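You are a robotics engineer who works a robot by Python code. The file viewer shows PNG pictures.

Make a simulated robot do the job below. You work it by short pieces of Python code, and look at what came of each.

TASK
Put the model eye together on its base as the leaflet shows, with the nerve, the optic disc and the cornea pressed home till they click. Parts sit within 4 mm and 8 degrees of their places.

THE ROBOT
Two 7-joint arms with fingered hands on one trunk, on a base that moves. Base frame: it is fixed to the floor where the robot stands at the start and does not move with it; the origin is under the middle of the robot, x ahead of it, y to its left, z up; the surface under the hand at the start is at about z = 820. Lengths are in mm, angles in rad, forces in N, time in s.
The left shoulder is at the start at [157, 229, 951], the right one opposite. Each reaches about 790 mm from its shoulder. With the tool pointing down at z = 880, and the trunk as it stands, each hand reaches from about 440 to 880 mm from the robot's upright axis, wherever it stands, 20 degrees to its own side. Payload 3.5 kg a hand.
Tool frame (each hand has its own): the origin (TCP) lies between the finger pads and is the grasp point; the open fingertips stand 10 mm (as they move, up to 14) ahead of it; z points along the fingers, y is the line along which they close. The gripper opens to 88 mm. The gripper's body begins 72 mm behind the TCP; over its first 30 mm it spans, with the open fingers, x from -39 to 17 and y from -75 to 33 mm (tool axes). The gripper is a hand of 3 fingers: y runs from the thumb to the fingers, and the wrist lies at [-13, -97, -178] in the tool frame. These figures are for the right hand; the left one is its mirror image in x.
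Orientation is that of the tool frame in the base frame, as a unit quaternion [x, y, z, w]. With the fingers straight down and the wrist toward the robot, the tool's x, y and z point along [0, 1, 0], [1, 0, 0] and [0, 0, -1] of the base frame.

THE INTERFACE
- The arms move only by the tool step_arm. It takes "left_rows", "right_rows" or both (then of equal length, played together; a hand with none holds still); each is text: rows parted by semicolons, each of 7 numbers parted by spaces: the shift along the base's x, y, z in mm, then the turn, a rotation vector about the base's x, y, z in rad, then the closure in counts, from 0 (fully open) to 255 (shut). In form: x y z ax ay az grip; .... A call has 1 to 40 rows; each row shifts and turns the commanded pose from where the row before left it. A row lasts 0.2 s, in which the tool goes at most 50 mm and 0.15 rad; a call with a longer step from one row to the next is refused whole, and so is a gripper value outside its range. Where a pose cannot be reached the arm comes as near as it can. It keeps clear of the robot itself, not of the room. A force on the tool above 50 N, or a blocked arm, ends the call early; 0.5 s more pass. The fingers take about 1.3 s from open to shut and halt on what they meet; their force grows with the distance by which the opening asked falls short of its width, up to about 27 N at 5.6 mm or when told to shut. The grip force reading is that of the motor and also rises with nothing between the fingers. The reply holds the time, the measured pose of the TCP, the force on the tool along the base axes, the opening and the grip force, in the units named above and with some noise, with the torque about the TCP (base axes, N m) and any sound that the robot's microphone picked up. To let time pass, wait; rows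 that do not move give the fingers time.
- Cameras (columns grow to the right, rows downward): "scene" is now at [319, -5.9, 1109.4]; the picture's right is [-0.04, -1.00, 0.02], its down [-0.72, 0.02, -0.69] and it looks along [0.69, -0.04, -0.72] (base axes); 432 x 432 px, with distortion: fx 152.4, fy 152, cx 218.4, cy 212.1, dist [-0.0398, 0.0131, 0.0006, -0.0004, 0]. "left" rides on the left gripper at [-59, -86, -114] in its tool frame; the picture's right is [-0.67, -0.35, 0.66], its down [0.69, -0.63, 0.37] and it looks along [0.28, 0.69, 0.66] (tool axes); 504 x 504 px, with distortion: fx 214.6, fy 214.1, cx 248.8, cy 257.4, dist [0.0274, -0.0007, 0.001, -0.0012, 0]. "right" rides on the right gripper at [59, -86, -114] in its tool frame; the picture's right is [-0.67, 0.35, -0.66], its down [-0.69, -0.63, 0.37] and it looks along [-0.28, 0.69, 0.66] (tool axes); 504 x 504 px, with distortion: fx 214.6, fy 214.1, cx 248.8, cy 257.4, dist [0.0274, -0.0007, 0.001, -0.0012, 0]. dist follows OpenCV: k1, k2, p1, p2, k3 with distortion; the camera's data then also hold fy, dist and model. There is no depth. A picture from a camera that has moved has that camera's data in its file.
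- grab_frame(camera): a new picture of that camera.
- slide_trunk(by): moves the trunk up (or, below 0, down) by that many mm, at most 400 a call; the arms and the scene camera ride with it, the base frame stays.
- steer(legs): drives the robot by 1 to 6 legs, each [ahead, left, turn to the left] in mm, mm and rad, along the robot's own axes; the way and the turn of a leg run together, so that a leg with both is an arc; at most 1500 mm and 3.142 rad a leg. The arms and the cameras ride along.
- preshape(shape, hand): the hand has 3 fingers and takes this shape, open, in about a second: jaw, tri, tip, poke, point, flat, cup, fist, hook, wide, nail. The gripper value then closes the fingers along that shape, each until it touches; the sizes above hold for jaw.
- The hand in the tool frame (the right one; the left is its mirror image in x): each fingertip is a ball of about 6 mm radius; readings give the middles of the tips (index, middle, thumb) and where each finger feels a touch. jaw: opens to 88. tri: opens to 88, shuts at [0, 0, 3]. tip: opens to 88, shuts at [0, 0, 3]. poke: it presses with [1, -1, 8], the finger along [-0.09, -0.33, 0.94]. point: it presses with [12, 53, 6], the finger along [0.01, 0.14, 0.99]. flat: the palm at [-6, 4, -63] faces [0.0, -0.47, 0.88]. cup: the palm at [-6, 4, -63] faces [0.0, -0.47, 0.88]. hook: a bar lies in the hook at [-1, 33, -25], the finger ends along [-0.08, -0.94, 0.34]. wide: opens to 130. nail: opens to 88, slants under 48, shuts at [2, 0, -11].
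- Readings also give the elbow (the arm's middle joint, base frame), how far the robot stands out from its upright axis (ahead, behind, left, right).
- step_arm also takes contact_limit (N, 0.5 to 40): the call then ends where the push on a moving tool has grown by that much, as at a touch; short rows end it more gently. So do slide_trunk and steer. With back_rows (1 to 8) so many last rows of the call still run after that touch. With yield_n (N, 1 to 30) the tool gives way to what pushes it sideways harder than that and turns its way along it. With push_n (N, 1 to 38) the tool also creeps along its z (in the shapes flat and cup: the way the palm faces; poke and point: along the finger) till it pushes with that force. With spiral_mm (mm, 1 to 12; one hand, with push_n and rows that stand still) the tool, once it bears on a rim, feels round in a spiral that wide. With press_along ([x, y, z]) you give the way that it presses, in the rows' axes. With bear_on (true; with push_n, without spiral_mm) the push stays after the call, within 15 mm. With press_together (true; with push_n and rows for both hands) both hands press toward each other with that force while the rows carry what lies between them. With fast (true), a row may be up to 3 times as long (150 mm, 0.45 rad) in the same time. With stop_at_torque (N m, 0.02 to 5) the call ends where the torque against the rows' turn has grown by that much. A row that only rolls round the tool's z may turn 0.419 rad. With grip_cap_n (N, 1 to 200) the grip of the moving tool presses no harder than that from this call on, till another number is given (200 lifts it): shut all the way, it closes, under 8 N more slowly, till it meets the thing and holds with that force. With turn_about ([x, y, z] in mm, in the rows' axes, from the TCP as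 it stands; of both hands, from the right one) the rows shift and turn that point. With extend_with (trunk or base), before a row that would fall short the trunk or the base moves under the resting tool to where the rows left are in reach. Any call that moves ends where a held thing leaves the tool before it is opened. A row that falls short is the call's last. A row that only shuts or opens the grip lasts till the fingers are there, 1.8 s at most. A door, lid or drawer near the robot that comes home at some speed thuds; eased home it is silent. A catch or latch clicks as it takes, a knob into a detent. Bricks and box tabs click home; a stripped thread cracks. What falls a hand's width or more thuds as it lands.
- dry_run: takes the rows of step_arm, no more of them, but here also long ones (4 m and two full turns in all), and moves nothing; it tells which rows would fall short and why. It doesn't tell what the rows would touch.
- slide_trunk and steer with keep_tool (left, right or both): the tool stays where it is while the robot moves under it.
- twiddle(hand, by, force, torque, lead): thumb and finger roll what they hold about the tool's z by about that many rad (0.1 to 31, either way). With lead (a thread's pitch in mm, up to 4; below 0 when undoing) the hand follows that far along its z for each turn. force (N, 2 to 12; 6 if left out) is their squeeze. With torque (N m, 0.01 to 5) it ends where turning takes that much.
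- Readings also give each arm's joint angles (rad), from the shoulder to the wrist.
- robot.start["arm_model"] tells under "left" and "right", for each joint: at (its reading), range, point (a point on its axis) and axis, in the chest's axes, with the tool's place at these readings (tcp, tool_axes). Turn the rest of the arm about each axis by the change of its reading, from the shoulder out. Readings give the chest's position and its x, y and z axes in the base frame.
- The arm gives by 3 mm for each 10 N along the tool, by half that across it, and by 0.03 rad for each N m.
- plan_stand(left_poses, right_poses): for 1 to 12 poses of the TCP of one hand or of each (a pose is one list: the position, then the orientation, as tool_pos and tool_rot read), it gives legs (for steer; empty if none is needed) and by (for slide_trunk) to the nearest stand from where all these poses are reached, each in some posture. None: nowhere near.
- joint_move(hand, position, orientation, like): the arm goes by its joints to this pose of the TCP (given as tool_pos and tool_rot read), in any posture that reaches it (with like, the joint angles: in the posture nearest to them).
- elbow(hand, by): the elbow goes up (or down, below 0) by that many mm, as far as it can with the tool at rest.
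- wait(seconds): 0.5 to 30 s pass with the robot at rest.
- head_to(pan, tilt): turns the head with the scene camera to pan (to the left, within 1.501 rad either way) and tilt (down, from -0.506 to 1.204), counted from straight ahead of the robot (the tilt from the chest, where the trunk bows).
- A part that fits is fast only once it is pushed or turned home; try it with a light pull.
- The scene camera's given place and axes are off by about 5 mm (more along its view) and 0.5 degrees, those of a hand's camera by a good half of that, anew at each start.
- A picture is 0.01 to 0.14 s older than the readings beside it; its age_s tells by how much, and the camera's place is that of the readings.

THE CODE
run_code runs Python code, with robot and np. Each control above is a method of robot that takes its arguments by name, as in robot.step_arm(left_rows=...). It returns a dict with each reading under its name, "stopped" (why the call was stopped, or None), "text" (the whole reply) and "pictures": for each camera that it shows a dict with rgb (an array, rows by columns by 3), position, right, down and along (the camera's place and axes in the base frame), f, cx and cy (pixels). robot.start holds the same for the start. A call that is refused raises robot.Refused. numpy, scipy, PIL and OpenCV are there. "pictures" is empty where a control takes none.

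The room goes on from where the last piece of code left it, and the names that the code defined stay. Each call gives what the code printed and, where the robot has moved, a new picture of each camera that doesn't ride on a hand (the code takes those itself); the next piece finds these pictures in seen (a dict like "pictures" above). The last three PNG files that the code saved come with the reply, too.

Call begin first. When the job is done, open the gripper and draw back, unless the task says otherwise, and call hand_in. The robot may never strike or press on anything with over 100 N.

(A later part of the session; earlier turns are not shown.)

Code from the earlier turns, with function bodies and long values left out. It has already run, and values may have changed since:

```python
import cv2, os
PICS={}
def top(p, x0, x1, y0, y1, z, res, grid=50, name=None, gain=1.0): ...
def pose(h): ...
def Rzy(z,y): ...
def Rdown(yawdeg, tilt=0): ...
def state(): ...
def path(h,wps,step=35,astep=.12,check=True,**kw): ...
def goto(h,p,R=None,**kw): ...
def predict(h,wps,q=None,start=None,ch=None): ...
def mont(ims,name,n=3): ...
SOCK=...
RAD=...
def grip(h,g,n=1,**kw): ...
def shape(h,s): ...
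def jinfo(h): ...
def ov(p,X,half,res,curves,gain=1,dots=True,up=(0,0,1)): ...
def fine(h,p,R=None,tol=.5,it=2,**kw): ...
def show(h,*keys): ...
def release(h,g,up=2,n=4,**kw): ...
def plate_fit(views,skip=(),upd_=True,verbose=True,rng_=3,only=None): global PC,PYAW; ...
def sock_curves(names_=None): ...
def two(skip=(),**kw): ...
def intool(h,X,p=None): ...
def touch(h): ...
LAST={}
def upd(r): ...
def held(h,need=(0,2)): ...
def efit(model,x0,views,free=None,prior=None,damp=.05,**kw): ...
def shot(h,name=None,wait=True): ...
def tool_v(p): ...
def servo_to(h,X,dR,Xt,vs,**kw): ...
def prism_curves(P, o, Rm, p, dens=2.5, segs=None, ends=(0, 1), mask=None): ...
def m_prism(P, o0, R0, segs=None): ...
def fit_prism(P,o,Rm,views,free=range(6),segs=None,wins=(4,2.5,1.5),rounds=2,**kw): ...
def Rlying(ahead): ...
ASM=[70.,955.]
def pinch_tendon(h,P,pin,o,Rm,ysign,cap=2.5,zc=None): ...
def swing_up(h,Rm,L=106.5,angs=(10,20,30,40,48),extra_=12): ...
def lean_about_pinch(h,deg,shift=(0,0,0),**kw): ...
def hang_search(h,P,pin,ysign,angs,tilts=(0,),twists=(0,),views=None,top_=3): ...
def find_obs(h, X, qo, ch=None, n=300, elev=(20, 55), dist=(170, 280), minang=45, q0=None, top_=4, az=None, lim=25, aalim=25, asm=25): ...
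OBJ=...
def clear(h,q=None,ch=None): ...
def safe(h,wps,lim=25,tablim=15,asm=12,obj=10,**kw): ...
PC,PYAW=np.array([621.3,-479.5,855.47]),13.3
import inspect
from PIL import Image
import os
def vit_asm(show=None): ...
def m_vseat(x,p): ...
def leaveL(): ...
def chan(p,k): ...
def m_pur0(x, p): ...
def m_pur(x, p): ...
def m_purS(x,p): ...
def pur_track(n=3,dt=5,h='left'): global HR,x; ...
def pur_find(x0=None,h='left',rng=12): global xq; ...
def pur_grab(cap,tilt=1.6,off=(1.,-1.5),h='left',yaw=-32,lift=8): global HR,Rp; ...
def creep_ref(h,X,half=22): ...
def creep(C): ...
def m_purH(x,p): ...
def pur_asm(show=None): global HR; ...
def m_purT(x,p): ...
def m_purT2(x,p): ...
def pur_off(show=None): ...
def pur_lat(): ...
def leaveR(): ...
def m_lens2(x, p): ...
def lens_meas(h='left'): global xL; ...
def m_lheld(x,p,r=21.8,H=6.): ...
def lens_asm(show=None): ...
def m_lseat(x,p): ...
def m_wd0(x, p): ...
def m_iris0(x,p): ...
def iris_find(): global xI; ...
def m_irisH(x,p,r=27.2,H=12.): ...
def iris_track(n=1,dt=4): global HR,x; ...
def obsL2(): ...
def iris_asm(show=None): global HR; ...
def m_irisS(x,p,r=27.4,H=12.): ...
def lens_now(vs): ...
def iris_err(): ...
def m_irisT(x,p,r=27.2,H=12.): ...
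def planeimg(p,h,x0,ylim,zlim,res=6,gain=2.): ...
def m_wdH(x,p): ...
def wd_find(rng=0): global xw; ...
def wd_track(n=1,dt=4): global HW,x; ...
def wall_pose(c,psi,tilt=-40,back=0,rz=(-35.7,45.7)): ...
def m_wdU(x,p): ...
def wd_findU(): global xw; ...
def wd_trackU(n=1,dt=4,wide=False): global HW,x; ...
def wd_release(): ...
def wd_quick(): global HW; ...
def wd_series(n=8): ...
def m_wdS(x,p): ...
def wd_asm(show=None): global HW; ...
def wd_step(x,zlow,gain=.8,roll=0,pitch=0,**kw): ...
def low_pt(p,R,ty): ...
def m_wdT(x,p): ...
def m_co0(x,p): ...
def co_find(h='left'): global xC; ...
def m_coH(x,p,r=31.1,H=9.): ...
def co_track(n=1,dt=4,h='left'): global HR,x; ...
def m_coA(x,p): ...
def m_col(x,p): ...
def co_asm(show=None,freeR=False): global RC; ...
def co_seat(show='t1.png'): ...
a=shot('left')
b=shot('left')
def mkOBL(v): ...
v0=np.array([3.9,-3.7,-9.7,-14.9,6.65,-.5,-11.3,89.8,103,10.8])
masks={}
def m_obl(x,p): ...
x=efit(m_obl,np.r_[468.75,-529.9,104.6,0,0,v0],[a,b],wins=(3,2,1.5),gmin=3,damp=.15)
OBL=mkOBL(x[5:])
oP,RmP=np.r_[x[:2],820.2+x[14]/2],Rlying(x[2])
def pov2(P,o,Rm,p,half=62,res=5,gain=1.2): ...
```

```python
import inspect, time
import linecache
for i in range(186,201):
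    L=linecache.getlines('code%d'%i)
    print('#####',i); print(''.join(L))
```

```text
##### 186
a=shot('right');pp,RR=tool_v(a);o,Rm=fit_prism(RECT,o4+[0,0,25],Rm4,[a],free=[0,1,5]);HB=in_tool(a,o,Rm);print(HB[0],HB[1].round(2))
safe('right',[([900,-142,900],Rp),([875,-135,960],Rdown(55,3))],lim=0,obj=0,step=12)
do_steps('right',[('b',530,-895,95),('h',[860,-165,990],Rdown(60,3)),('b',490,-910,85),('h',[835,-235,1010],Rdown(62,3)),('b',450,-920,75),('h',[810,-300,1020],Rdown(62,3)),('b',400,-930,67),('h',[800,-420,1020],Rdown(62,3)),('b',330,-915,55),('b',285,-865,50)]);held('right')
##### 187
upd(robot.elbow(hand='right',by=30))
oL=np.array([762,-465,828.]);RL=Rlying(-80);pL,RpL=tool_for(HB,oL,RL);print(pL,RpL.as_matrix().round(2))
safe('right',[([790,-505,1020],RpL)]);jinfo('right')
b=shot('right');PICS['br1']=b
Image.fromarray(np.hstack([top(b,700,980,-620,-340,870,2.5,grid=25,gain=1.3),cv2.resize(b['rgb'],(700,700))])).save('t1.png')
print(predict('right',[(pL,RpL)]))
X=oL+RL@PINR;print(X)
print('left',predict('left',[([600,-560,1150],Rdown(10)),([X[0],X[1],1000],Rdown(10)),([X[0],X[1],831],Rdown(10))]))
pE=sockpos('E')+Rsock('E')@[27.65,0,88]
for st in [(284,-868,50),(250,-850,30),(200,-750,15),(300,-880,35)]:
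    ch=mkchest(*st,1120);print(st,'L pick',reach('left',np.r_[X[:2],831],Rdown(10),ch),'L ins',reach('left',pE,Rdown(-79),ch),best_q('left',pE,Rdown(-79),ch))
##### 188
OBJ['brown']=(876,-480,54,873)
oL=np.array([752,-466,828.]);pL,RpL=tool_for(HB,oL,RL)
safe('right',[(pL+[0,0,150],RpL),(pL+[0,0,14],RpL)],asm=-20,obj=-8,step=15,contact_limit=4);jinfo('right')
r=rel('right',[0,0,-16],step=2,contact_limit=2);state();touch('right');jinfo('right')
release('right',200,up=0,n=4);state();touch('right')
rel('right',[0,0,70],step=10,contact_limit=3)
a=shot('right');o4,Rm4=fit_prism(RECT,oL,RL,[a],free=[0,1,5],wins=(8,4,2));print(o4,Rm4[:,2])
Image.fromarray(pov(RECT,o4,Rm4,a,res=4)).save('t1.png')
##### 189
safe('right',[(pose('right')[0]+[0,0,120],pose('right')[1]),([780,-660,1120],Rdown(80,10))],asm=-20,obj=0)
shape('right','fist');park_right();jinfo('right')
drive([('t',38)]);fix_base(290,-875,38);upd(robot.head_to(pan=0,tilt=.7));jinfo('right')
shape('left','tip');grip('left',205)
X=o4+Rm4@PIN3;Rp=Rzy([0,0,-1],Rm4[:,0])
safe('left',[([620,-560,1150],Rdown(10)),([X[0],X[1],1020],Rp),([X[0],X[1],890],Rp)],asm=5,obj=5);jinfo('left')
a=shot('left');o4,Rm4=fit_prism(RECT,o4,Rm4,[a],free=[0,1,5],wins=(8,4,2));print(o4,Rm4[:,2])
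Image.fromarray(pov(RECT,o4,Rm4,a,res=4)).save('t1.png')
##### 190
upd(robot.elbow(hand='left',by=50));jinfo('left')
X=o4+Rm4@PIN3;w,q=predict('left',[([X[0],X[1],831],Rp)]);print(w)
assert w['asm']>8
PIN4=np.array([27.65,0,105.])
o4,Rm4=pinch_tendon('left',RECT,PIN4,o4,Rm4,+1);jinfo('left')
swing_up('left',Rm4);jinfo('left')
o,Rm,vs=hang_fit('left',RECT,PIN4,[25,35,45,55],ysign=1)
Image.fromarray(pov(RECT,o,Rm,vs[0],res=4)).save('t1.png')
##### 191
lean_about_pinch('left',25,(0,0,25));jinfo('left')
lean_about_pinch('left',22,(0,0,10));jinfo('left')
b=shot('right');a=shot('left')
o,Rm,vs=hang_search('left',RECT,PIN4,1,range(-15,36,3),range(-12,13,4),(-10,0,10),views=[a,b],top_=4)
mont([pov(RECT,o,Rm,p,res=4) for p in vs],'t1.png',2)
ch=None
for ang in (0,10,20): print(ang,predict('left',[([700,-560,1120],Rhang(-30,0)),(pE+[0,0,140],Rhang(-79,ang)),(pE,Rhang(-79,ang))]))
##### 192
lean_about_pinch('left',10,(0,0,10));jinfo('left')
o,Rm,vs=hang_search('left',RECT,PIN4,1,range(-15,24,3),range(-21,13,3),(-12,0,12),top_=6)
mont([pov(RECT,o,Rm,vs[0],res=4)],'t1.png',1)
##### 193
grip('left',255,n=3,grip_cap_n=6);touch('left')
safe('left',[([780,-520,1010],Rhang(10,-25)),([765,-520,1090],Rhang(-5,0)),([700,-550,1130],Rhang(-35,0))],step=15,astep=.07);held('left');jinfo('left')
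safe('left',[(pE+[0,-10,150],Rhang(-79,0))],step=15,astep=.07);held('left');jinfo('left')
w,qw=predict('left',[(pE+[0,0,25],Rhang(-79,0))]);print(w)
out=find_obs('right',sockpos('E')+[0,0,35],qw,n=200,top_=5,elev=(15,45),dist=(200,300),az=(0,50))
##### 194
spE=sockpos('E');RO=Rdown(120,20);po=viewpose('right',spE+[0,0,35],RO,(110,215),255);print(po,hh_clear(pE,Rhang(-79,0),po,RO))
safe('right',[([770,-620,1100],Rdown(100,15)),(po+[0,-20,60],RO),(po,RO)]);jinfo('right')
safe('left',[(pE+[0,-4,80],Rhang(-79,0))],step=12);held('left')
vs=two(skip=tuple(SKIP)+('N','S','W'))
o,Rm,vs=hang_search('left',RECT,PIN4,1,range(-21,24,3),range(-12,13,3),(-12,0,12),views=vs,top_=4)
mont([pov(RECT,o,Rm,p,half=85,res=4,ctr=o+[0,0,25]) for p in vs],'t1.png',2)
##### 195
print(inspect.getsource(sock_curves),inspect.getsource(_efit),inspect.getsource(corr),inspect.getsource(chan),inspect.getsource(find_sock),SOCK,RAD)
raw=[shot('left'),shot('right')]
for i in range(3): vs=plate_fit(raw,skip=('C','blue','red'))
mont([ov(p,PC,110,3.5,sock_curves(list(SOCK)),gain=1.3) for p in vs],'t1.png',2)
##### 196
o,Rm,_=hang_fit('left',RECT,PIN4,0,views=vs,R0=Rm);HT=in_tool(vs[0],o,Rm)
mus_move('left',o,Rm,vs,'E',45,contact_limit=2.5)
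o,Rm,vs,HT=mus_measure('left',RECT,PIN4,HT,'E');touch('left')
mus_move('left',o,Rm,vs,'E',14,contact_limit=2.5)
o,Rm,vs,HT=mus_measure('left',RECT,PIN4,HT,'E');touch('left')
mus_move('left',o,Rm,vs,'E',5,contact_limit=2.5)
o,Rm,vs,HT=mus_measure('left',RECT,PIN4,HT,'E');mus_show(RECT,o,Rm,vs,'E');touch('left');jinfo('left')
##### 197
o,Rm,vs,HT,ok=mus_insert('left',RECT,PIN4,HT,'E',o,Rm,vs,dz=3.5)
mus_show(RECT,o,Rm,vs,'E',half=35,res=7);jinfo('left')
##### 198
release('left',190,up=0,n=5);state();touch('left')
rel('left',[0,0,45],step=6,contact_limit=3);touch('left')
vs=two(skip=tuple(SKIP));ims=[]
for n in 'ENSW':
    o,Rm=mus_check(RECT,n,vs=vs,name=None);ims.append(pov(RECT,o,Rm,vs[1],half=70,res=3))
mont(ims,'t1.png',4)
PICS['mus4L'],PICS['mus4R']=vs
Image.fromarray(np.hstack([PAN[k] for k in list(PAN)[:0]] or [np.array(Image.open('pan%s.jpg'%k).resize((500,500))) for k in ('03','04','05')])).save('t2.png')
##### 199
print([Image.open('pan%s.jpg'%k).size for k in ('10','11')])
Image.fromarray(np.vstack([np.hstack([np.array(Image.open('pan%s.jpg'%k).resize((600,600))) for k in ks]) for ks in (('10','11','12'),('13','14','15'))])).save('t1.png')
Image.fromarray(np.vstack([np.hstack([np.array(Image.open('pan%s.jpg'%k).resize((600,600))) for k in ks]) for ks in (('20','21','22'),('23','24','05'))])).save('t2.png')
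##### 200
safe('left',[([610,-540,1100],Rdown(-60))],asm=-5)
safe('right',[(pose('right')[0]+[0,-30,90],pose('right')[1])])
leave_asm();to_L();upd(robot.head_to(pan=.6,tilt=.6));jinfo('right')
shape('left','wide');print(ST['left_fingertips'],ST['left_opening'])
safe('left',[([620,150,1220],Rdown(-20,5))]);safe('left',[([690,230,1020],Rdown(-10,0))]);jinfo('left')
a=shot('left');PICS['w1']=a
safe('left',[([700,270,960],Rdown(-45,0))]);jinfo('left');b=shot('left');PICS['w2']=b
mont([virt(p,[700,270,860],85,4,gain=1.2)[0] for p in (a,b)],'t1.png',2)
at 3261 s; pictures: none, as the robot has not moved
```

```python
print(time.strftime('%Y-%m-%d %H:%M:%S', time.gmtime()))
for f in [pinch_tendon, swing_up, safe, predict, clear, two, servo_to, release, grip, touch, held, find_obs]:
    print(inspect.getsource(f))
print(SOCK,RAD,PC,PYAW,ASM,OBJ)
import os;print(sorted(f for f in os.listdir('.') if f.startswith('pan')))
Image.fromarray(np.hstack([np.array(Image.open('pan%s.jpg'%k).resize((900,900))) for k in ('24','05')])).save('t1.png')
```

```text
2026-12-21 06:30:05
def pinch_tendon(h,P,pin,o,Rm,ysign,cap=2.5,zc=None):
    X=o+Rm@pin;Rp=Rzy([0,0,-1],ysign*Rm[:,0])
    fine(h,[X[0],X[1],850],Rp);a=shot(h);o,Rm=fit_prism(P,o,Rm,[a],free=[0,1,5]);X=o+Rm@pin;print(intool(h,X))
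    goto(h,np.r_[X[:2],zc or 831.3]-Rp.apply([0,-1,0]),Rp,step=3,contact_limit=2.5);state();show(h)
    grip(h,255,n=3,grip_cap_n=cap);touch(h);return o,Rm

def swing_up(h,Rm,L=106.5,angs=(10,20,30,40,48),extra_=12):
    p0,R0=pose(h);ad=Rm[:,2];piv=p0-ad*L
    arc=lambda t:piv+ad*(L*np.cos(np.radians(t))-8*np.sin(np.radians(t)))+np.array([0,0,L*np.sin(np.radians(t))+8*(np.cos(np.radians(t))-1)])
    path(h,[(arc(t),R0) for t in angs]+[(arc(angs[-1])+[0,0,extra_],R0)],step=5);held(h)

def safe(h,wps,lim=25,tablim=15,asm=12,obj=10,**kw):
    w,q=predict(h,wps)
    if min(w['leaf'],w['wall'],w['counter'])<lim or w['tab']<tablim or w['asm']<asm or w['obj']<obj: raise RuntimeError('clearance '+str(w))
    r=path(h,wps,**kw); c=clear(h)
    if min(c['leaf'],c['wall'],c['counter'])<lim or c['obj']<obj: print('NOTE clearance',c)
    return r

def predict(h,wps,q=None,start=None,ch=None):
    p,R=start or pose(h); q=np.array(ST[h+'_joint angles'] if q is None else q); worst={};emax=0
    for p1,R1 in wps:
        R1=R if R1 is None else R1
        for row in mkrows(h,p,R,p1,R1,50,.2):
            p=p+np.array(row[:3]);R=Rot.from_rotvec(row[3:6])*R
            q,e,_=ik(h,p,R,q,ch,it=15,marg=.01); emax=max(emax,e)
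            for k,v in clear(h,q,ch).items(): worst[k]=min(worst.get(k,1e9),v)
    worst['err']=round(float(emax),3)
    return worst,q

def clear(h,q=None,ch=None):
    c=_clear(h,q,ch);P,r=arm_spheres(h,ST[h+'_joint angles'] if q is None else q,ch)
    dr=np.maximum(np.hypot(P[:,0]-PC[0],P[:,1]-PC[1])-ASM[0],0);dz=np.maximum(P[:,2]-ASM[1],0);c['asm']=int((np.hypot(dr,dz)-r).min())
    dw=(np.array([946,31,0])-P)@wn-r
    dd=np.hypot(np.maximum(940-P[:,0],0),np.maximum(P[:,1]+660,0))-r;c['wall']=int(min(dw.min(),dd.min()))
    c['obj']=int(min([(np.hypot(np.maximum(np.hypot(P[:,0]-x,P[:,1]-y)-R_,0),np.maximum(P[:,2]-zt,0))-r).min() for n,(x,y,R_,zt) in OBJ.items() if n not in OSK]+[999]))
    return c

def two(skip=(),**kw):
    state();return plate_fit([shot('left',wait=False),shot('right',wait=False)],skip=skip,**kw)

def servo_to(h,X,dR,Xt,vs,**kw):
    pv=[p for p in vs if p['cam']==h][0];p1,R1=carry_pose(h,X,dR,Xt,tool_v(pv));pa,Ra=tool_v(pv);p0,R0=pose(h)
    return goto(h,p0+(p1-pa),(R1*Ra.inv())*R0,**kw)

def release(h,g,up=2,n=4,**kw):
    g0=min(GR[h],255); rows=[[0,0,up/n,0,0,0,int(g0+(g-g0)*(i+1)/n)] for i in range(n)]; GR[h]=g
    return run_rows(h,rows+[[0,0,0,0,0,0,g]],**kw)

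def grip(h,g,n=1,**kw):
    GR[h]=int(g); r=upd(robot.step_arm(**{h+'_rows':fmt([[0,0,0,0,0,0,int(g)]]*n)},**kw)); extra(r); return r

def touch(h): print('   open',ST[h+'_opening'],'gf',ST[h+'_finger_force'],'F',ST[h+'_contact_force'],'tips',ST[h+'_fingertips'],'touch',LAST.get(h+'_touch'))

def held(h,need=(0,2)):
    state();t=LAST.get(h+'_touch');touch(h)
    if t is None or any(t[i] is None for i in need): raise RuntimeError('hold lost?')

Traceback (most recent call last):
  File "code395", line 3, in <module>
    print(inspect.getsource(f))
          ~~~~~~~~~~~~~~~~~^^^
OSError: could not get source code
at 3261 s; pictures: none, as the robot has not moved
```

```python
print(SOCK,RAD,PC,PYAW,ASM,OBJ)
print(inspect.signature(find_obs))
import os;print(sorted(f for f in os.listdir('.') if f.startswith('pan')))
Image.fromarray(np.hstack([np.array(Image.open('pan%s.jpg'%k).resize((900,900))) for k in ('24','05')])).save('t1.png')
a=shot('left');b=shot('right');s=shot('scene')
Image.fromarray(np.hstack([cv2.resize(p['rgb'],(640,640),interpolation=cv2.INTER_CUBIC) for p in (a,b,s)])).save('t2.png')
```

```text
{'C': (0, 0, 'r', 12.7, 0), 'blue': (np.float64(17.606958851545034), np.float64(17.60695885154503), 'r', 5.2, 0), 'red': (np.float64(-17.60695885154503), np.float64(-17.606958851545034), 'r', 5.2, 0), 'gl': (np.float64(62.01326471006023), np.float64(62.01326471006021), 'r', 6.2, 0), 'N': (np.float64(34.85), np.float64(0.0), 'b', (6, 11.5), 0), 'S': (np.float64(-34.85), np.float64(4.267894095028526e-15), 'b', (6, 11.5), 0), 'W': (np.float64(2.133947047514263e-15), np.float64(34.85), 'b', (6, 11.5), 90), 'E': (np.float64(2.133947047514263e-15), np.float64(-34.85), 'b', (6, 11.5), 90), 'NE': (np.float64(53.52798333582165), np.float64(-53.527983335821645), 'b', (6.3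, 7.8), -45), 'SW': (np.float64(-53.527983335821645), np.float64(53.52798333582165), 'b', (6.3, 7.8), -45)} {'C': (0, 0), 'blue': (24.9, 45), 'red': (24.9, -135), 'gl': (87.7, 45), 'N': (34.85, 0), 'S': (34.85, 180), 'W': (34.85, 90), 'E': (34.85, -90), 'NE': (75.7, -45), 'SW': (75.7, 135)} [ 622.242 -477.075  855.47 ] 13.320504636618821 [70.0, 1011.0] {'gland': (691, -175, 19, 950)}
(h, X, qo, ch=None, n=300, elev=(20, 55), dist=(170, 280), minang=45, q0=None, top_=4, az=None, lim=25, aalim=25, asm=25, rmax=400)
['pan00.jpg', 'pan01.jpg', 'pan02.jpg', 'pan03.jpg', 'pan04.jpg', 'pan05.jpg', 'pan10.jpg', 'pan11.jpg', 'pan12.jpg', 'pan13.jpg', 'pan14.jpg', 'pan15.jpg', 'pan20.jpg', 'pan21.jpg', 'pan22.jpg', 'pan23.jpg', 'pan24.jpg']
at 3263 s; pictures: scene, t1.png, t2.png
```

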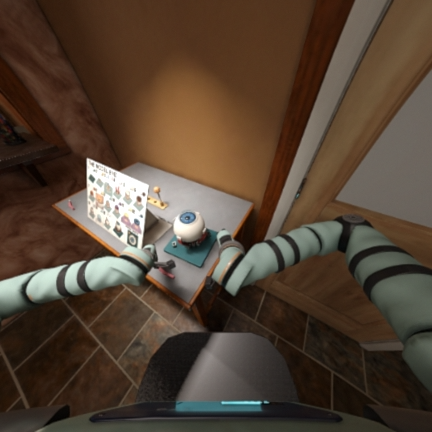

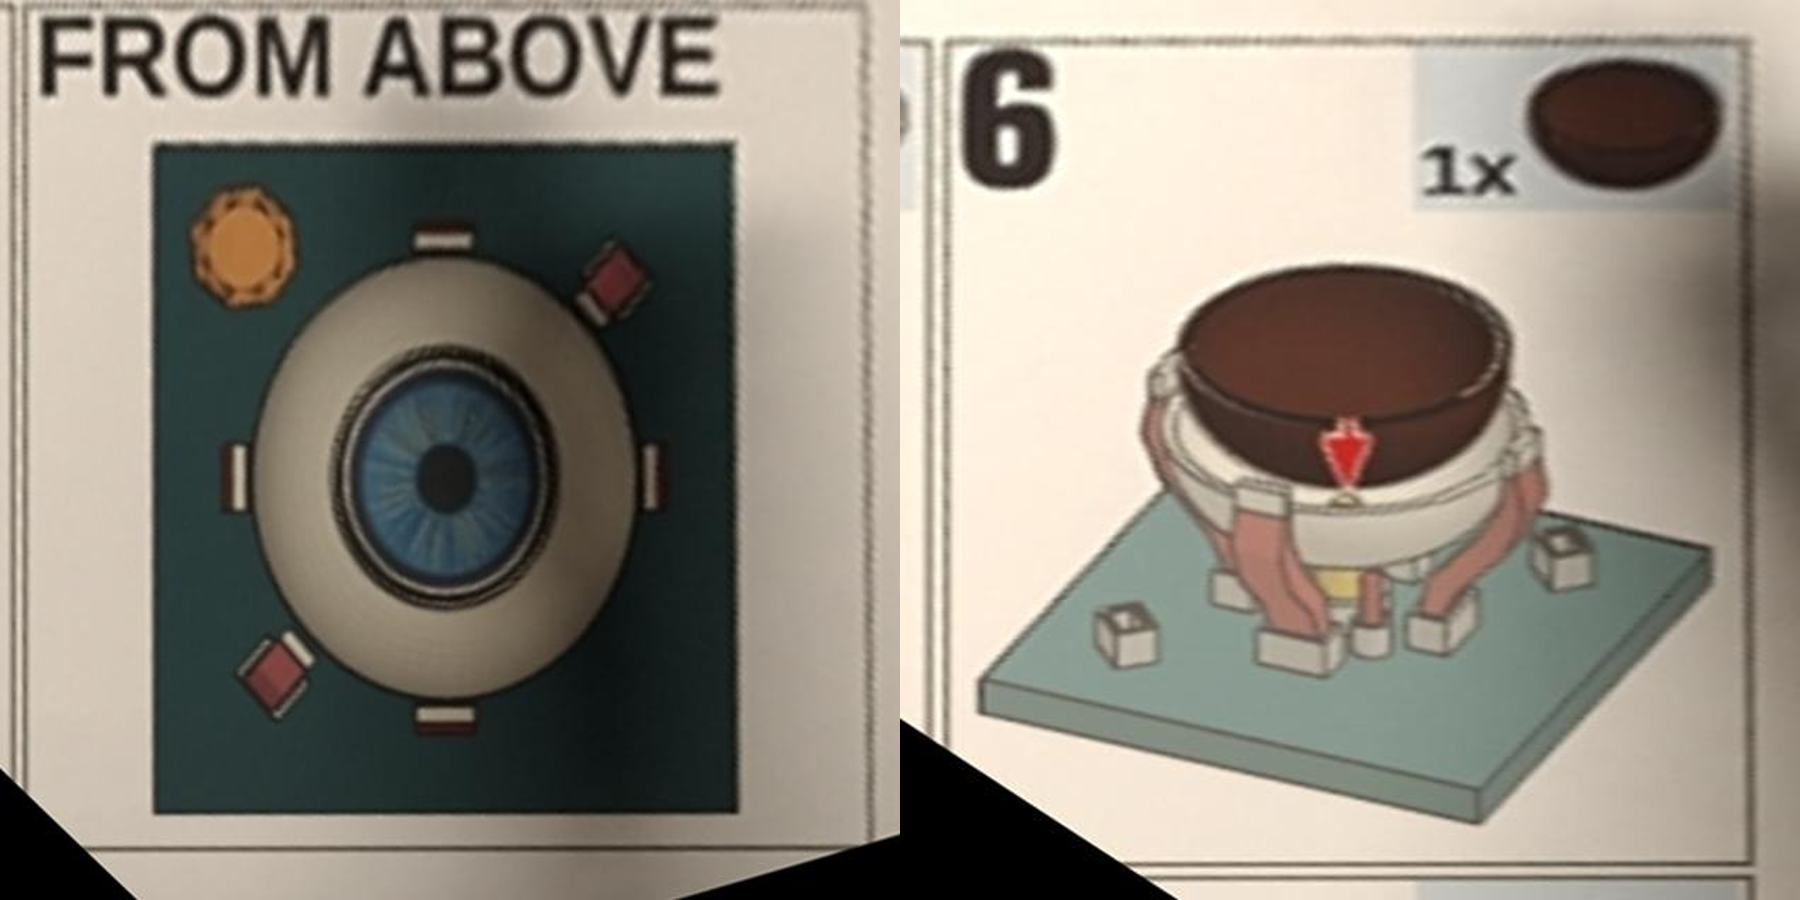

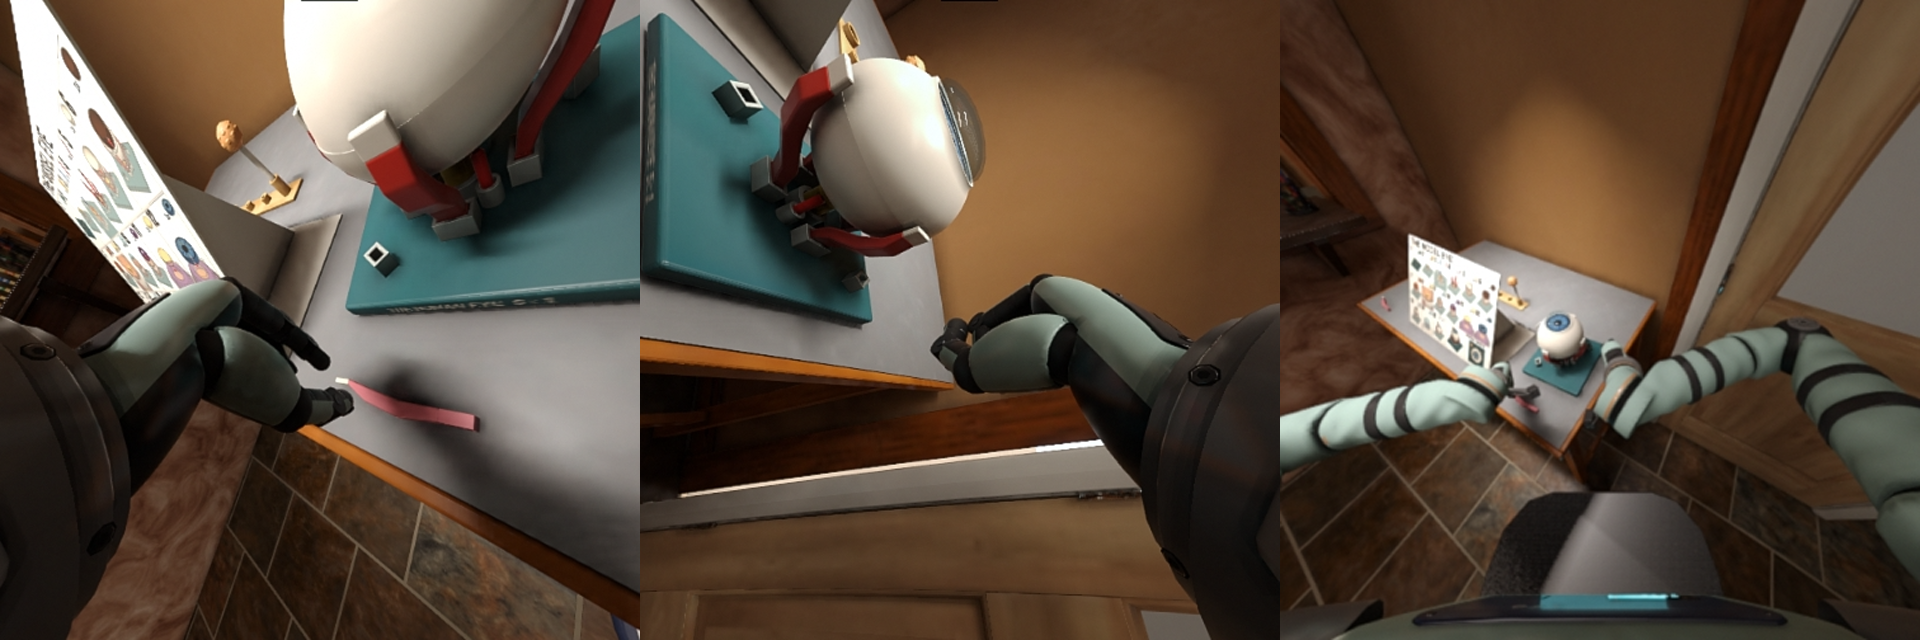

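```python
PINO=np.array([-10.,0,97.])
X=oP+RmP@PINO;Rp=Rzy([0,0,-1],-RmP[:,0]);print(X,Rp.as_matrix().round(2))
print(predict('left',[([X[0],X[1],885],Rp),([X[0],X[1],831],Rp)]))
safe('left',[([X[0],X[1],885],Rp)],step=12);jinfo('left');touch('left')
a=shot('left');o1,Rm1=fit_prism(OBL,oP,RmP,[a],free=[0,1,5],wins=(6,4,2));print(o1,Rm1[:,2],o1+Rm1@PINO)
Image.fromarray(np.hstack([pov2(OBL,o1,Rm1,a,res=6),cv2.resize(a['rgb'],(744,744),interpolation=cv2.INTER_CUBIC)])).save('t1.png')
Image.fromarray(np.array(Image.open('pan23.jpg').resize((900,900)))).save('t2.png')
```

```text
[ 456.699 -433.485  825.635] [[-0.22  0.98  0.  ]
 [ 0.98  0.22  0.  ]
 [ 0.    0.   -1.  ]]
({'leaf': 56, 'wall': 474, 'tab': 24, 'counter': 694, 'asm': 46, 'obj': 278, 'err': 0.0}, array([ 0.57 ,  1.285, -1.009,  2.135,  0.811, -0.878,  1.062]))
left pos [457.1, -434.0, 883.4] q [0.654, 1.4, -0.977, 2.26, 0.96, -0.948, 1.098] elb [91.5, -370.1, 1151.7] {'leaf': 60, 'wall': 483, 'tab': 79, 'counter': 694, 'asm': 48, 'obj': 281}
   open 14.6 gf 0.0 F [0.5, -0.4, 0.0] tips [[0.3, 14.6, 3.9], [7.8, -2.5, -40.2], [0.6, -15.7, 3.4]] touch None
fit [-0.   -0.01  0.    0.    0.   -0.01] n 96 med 0.13 sd [0.11 0.13 0.1 ]
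[ 467.887 -530.825  825.635] [-0.217  0.976  0.   ] [ 456.577 -433.969  825.635]
at 3266 s; pictures: scene, t1.png, t2.png
```

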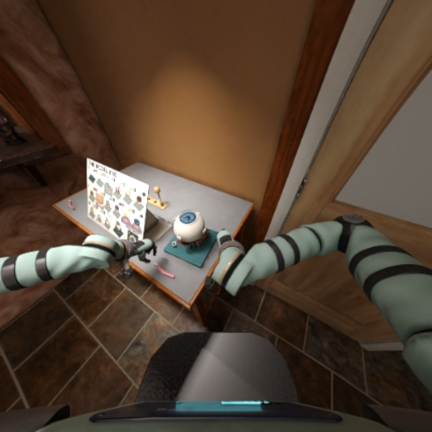

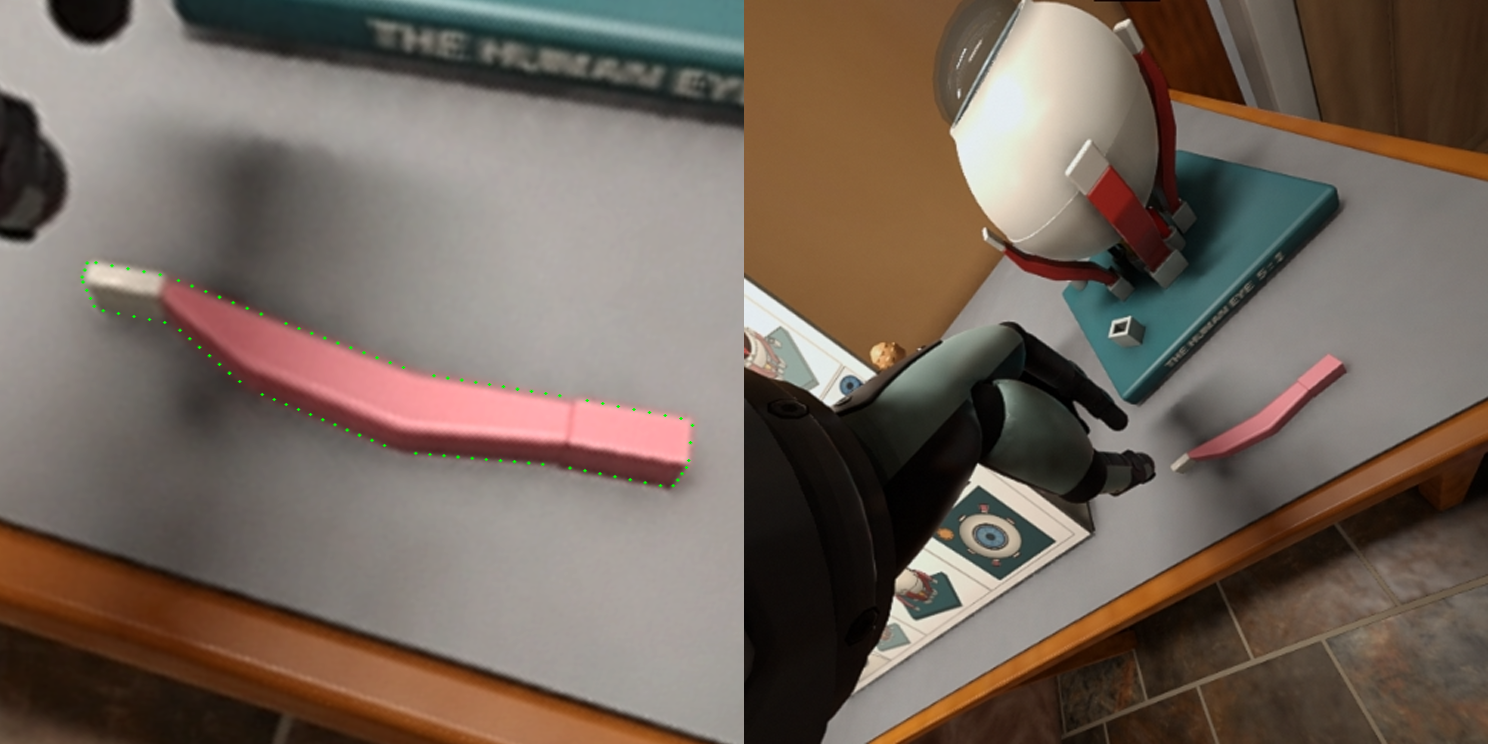

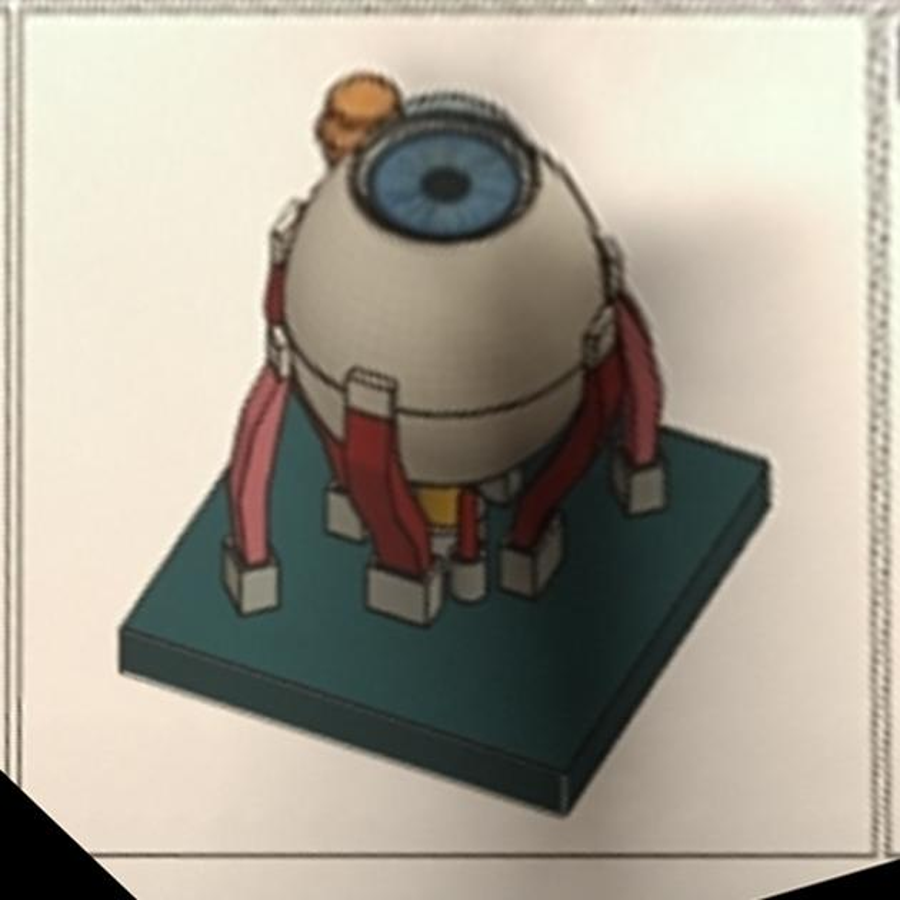

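```python
PINO=np.array([-10.,0,96.3])
X=o1+Rm1@PINO;Rp=Rzy([0,0,-1],-Rm1[:,0])
fine('left',[X[0],X[1],850],Rp);a=shot('left');o1,Rm1=fit_prism(OBL,o1,Rm1,[a],free=[0,1,5]);X=o1+Rm1@PINO;print(intool('left',X))
r=goto('left',np.r_[X[:2],830.5]-Rp.apply([0.4,-.6,0]),Rp,step=3,contact_limit=2);state();show('left');touch('left')
a=shot('left');print(intool('left',X))
Image.fromarray(pov2(OBL,o1,Rm1,a,res=7)).save('t1.png')
```

```text
fit [-0. -0.  0.  0.  0. -0.] n 91 med 0.17 sd [0.13 0.1  0.13]
[ 2.407  0.285 24.961]
STOPPED: stopped in row 7 (left hand): the force on the tool changed by as much as was asked; the commanded pose now lies on the row's line, as far along as the tool got
left pos [457.2, -434.3, 830.7] F [0.3, 0.5, 0.4] T [-0.01, -0.03, 0.01] open 17.1 gf 0.1 tips [[0.3, 14.6, 3.9], [7.8, -2.5, -40.2], [-0.5, -15.6, 2.7]]
   open 17.1 gf 0.1 F [0.3, 0.5, 0.4] tips [[0.3, 14.6, 3.9], [7.8, -2.5, -40.2], [-0.5, -15.6, 2.7]] touch None
[ 0.443 -0.694  5.165]
at 3272 s; pictures: scene, t1.png
```

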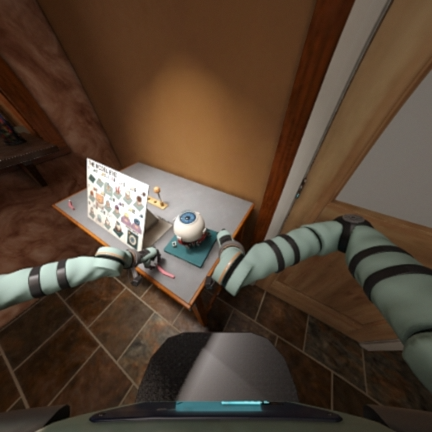

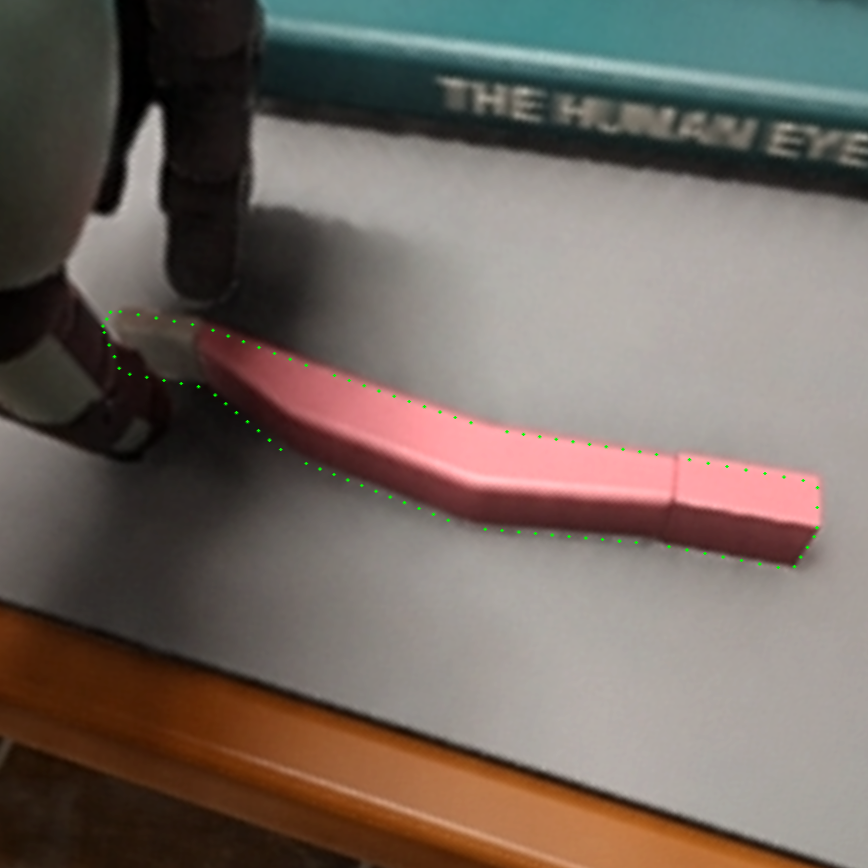

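```python
grip('left',255,n=6,grip_cap_n=1.5);state();touch('left')
a=shot('left');o1,Rm1=fit_prism(OBL,o1,Rm1,[a],free=[0,1,5]);print(o1,Rm1[:,2])
t=LAST.get('left_touch');pp,RR=tool_v(a)
if t and t[0] is not None and t[2] is not None: print('pinch local',Rm1.T@(pp+RR.apply((np.array(t[0])+np.array(t[2]))/2)-o1))
Image.fromarray(pov2(OBL,o1,Rm1,a,res=7)).save('t1.png')
```

```text
open 0.0 gf 1.5 F [-0.1, 0.4, -0.4] tips [[-1.3, 4.9, 4.5], [7.0, -2.6, -40.8], [0.6, -9.6, 3.2]] touch [[-1.3, 0.2, 4.5], None, [-0.2, -2.6, 2.7]]
fit [-0. -0.  0.  0.  0. -0.] n 87 med 0.15 sd [0.13 0.09 0.13]
[ 465.166 -530.767  825.635] [-0.185  0.983  0.   ]
pinch local [-8.843  2.067 95.701]
at 3275 s; pictures: scene, t1.png
```

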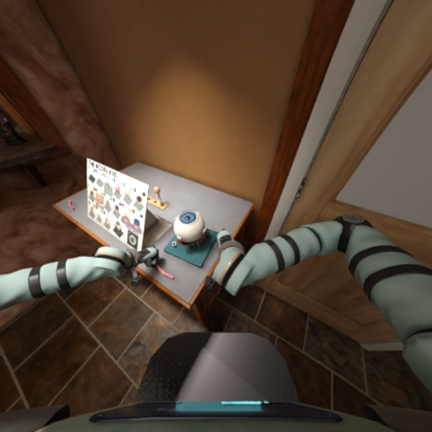

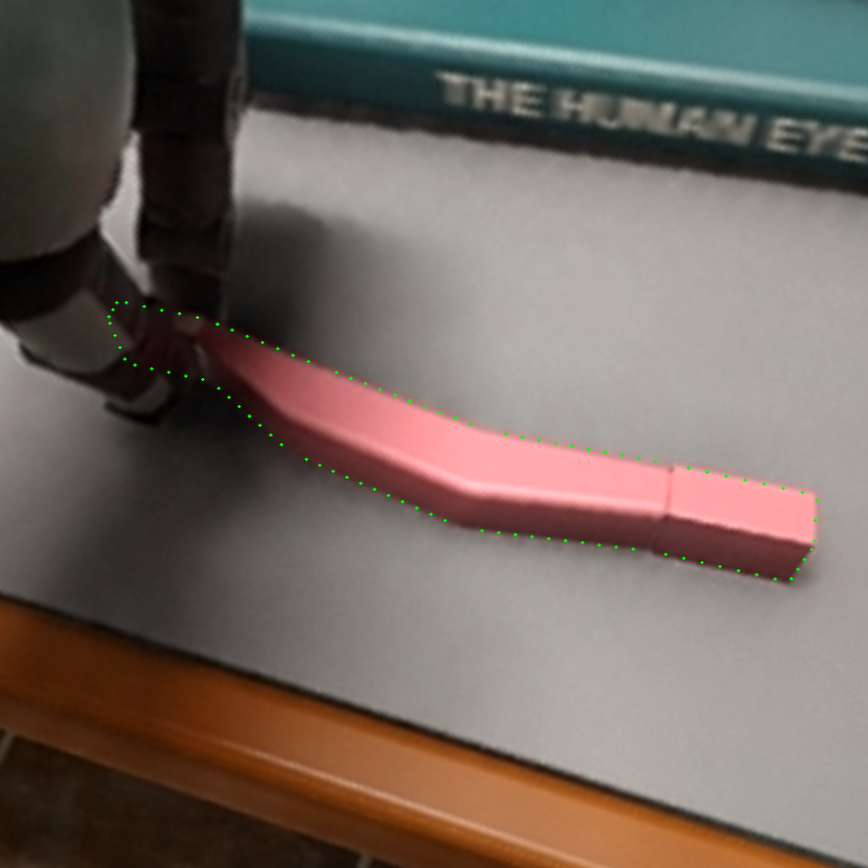

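```python
PINO=np.array([-10.,1.8,95.7])
p0_,R0_=pose('left');ad=Rm1[:,2].copy();L_=95.7;piv=p0_-ad*L_
arcP=lambda t:piv+ad*(L_*np.cos(np.radians(t))-7*np.sin(np.radians(t)))+np.array([0,0,L_*np.sin(np.radians(t))+7*(np.cos(np.radians(t))-1)])
path('left',[(arcP(t),R0_) for t in (5,10,20)],step=4);held('left')
o,Rm,vs=hang_search('left',OBL,PINO,-1,range(-93,-60,3),(-4,0,4),(-10,0,10))
Image.fromarray(pov2(OBL,o,Rm,vs[0],res=7)).save('t1.png')
```

```text
open 0.0 gf 1.5 F [0.0, 0.7, -0.1] tips [[-1.3, 4.9, 4.5], [7.0, -2.6, -40.8], [0.6, -9.6, 3.2]] touch [[-0.9, 1.0, 3.7], None, [-0.4, -2.9, 3.5]]
score 31.9 foot dir in tool: about y -79.1, toward y -5.7 pinch local [-9.953  5.611 97.326] foot [ 459.825 -537.829  836.594]
at 3279 s; pictures: scene, t1.png
```

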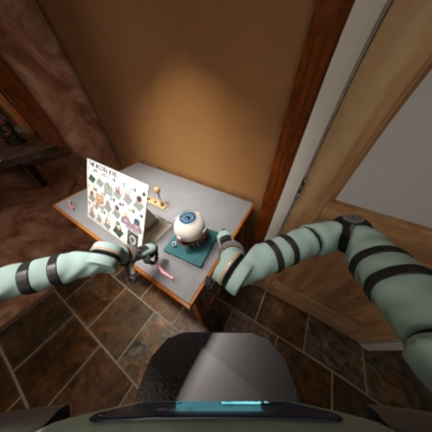

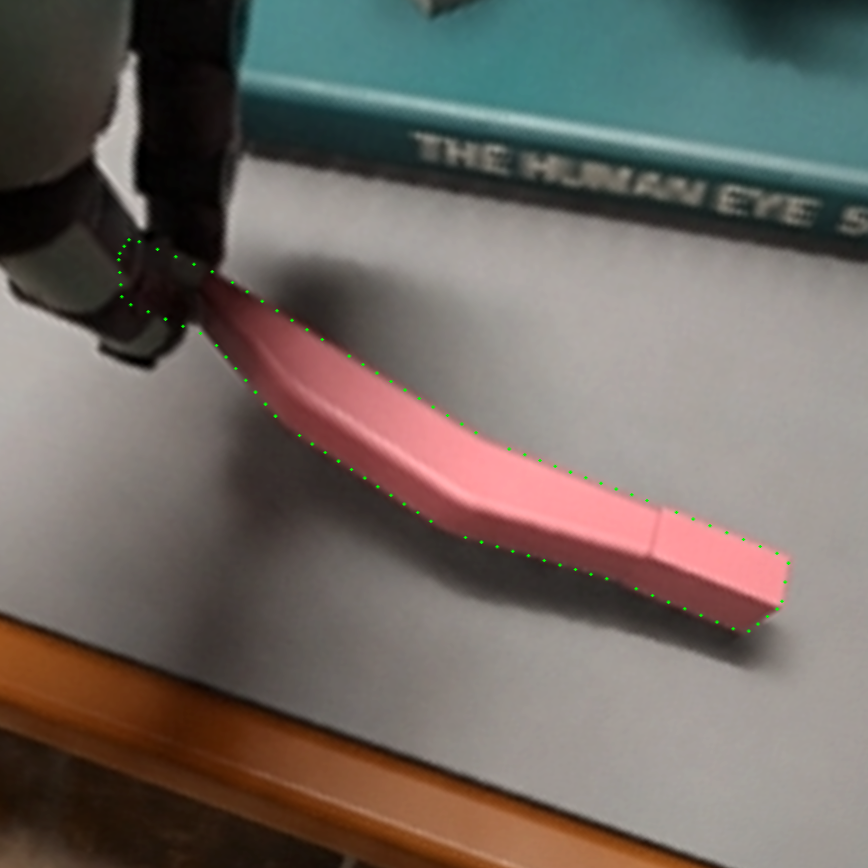

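```python
grip('left',255,n=2,grip_cap_n=1.0);upd(robot.wait(seconds=2));held('left')
o,Rm,vs=hang_search('left',OBL,PINO,-1,range(-87,-60,3),(-8,-4,0,4),(-10,0,10))
Image.fromarray(pov2(OBL,o,Rm,vs[0],res=7)).save('t1.png')
```

```text
open 0.0 gf 1.2 F [0.8, -0.2, 0.4] tips [[-1.3, 4.9, 4.5], [7.0, -2.6, -40.8], [0.6, -9.6, 3.2]] touch [[-0.6, 0.9, 3.3], None, [-1.7, -4.3, 3.4]]
score 31.9 foot dir in tool: about y -70.9, toward y -3.9 pinch local [-9.994  3.922 96.652] foot [ 461.134 -534.876  824.538]
at 3282 s; pictures: scene, t1.png
```

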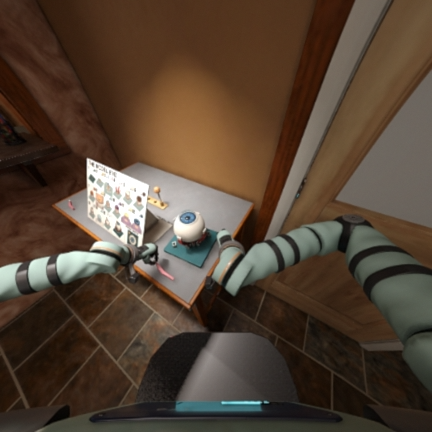

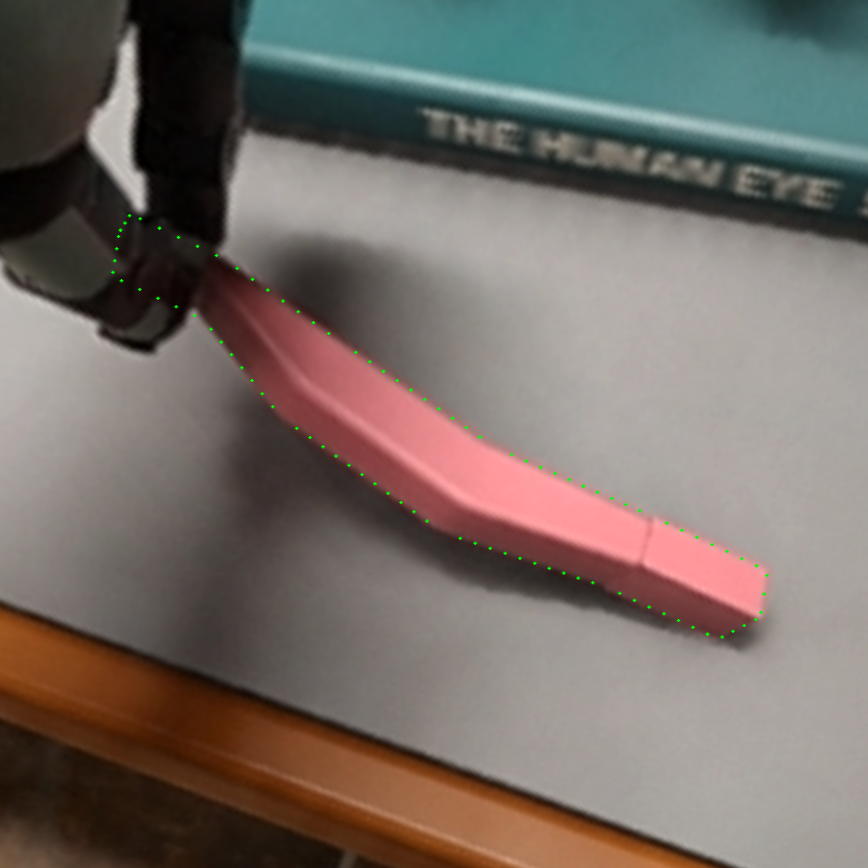

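```python
for ts in ((27,35),(43,50)):
    path('left',[(arcP(t),R0_) for t in ts],step=4);upd(robot.wait(seconds=1.5));held('left')
    o,Rm,vs=hang_search('left',OBL,PINO,-1,range(-75,-30,3),(-8,-4,0,4),(-10,0,10))
Image.fromarray(pov2(OBL,o,Rm,vs[0],res=7)).save('t1.png')
```

```text
open 0.0 gf 1.7 F [0.1, 0.0, -0.2] tips [[-1.3, 4.9, 4.5], [7.0, -2.6, -40.8], [0.6, -9.6, 3.2]] touch [[-1.3, 0.8, 4.1], None, [-0.9, -3.7, 2.7]]
score 33.8 foot dir in tool: about y -65.2, toward y -3.4 pinch local [-8.353  2.562 97.443] foot [ 464.535 -544.279  839.72 ]
   open 0.0 gf 0.7 F [-0.3, 0.3, -0.1] tips [[-1.3, 4.9, 4.5], [7.0, -2.6, -40.8], [0.6, -9.6, 3.2]] touch [[-0.7, 1.1, 5.2], None, [-0.9, -3.7, 3.0]]
score 33.2 foot dir in tool: about y -61.9, toward y -3.1 pinch local [-9.716  2.747 99.334] foot [ 466.219 -560.305  849.35 ]
at 3291 s; pictures: scene, t1.png
```

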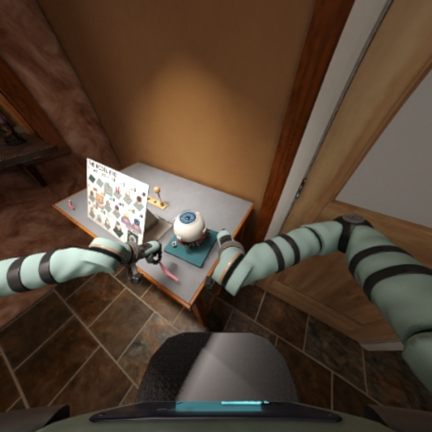

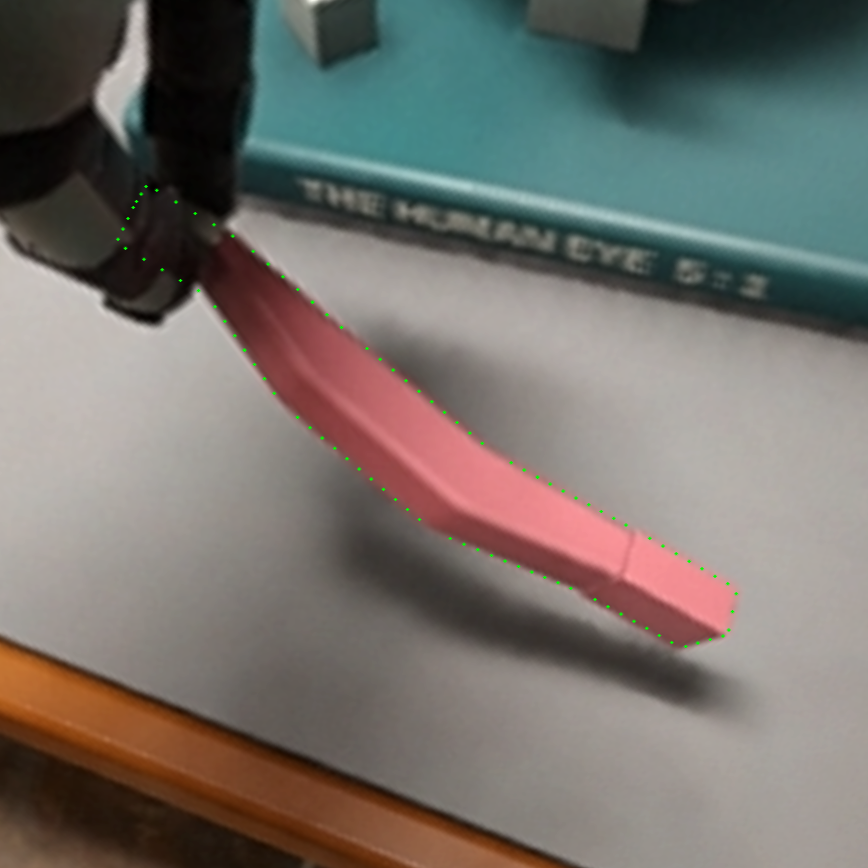

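```python
PT=np.array([-.8,-1.4,3.6])
def pinloc(o,Rm,p): pp,RR=tool_v(p);return (Rm.T@(pp+RR.apply(PT)-o)).round(1)
print(pinloc(o,Rm,vs[0]))
lean_about_pinch('left',-18,(12,0,-5));upd(robot.wait(seconds=1.));jinfo('left')
o,Rm,vs=hang_search('left',OBL,PINO,-1,range(-66,-30,3),(-8,-4,0,4),(-10,0,10));print(pinloc(o,Rm,vs[0]))
Image.fromarray(pov2(OBL,o,Rm,vs[0],res=7)).save('t1.png')
```

```text
[-9.7  2.6 99.3]
   open 0.0 gf 1.2 F [0.1, -0.3, 0.0] tips [[-1.3, 4.9, 4.5], [7.0, -2.6, -40.8], [0.6, -9.6, 3.2]] touch [[-0.7, 0.9, 3.9], None, [-1.3, -3.3, 3.3]]
left pos [475.4, -472.4, 895.0] q [0.654, 1.388, -0.955, 2.204, 1.218, -0.717, 0.946] elb [96.7, -368.5, 1147.4] {'leaf': 85, 'wall': 450, 'tab': 89, 'counter': 694, 'asm': 19, 'obj': 296}
score 39.7 foot dir in tool: about y -52.0, toward y -4.7 pinch local [-9.228  1.968 95.574] foot [ 477.527 -563.9    858.003]
[-9.   0.9 95.2]
at 3295 s; pictures: scene, t1.png
```

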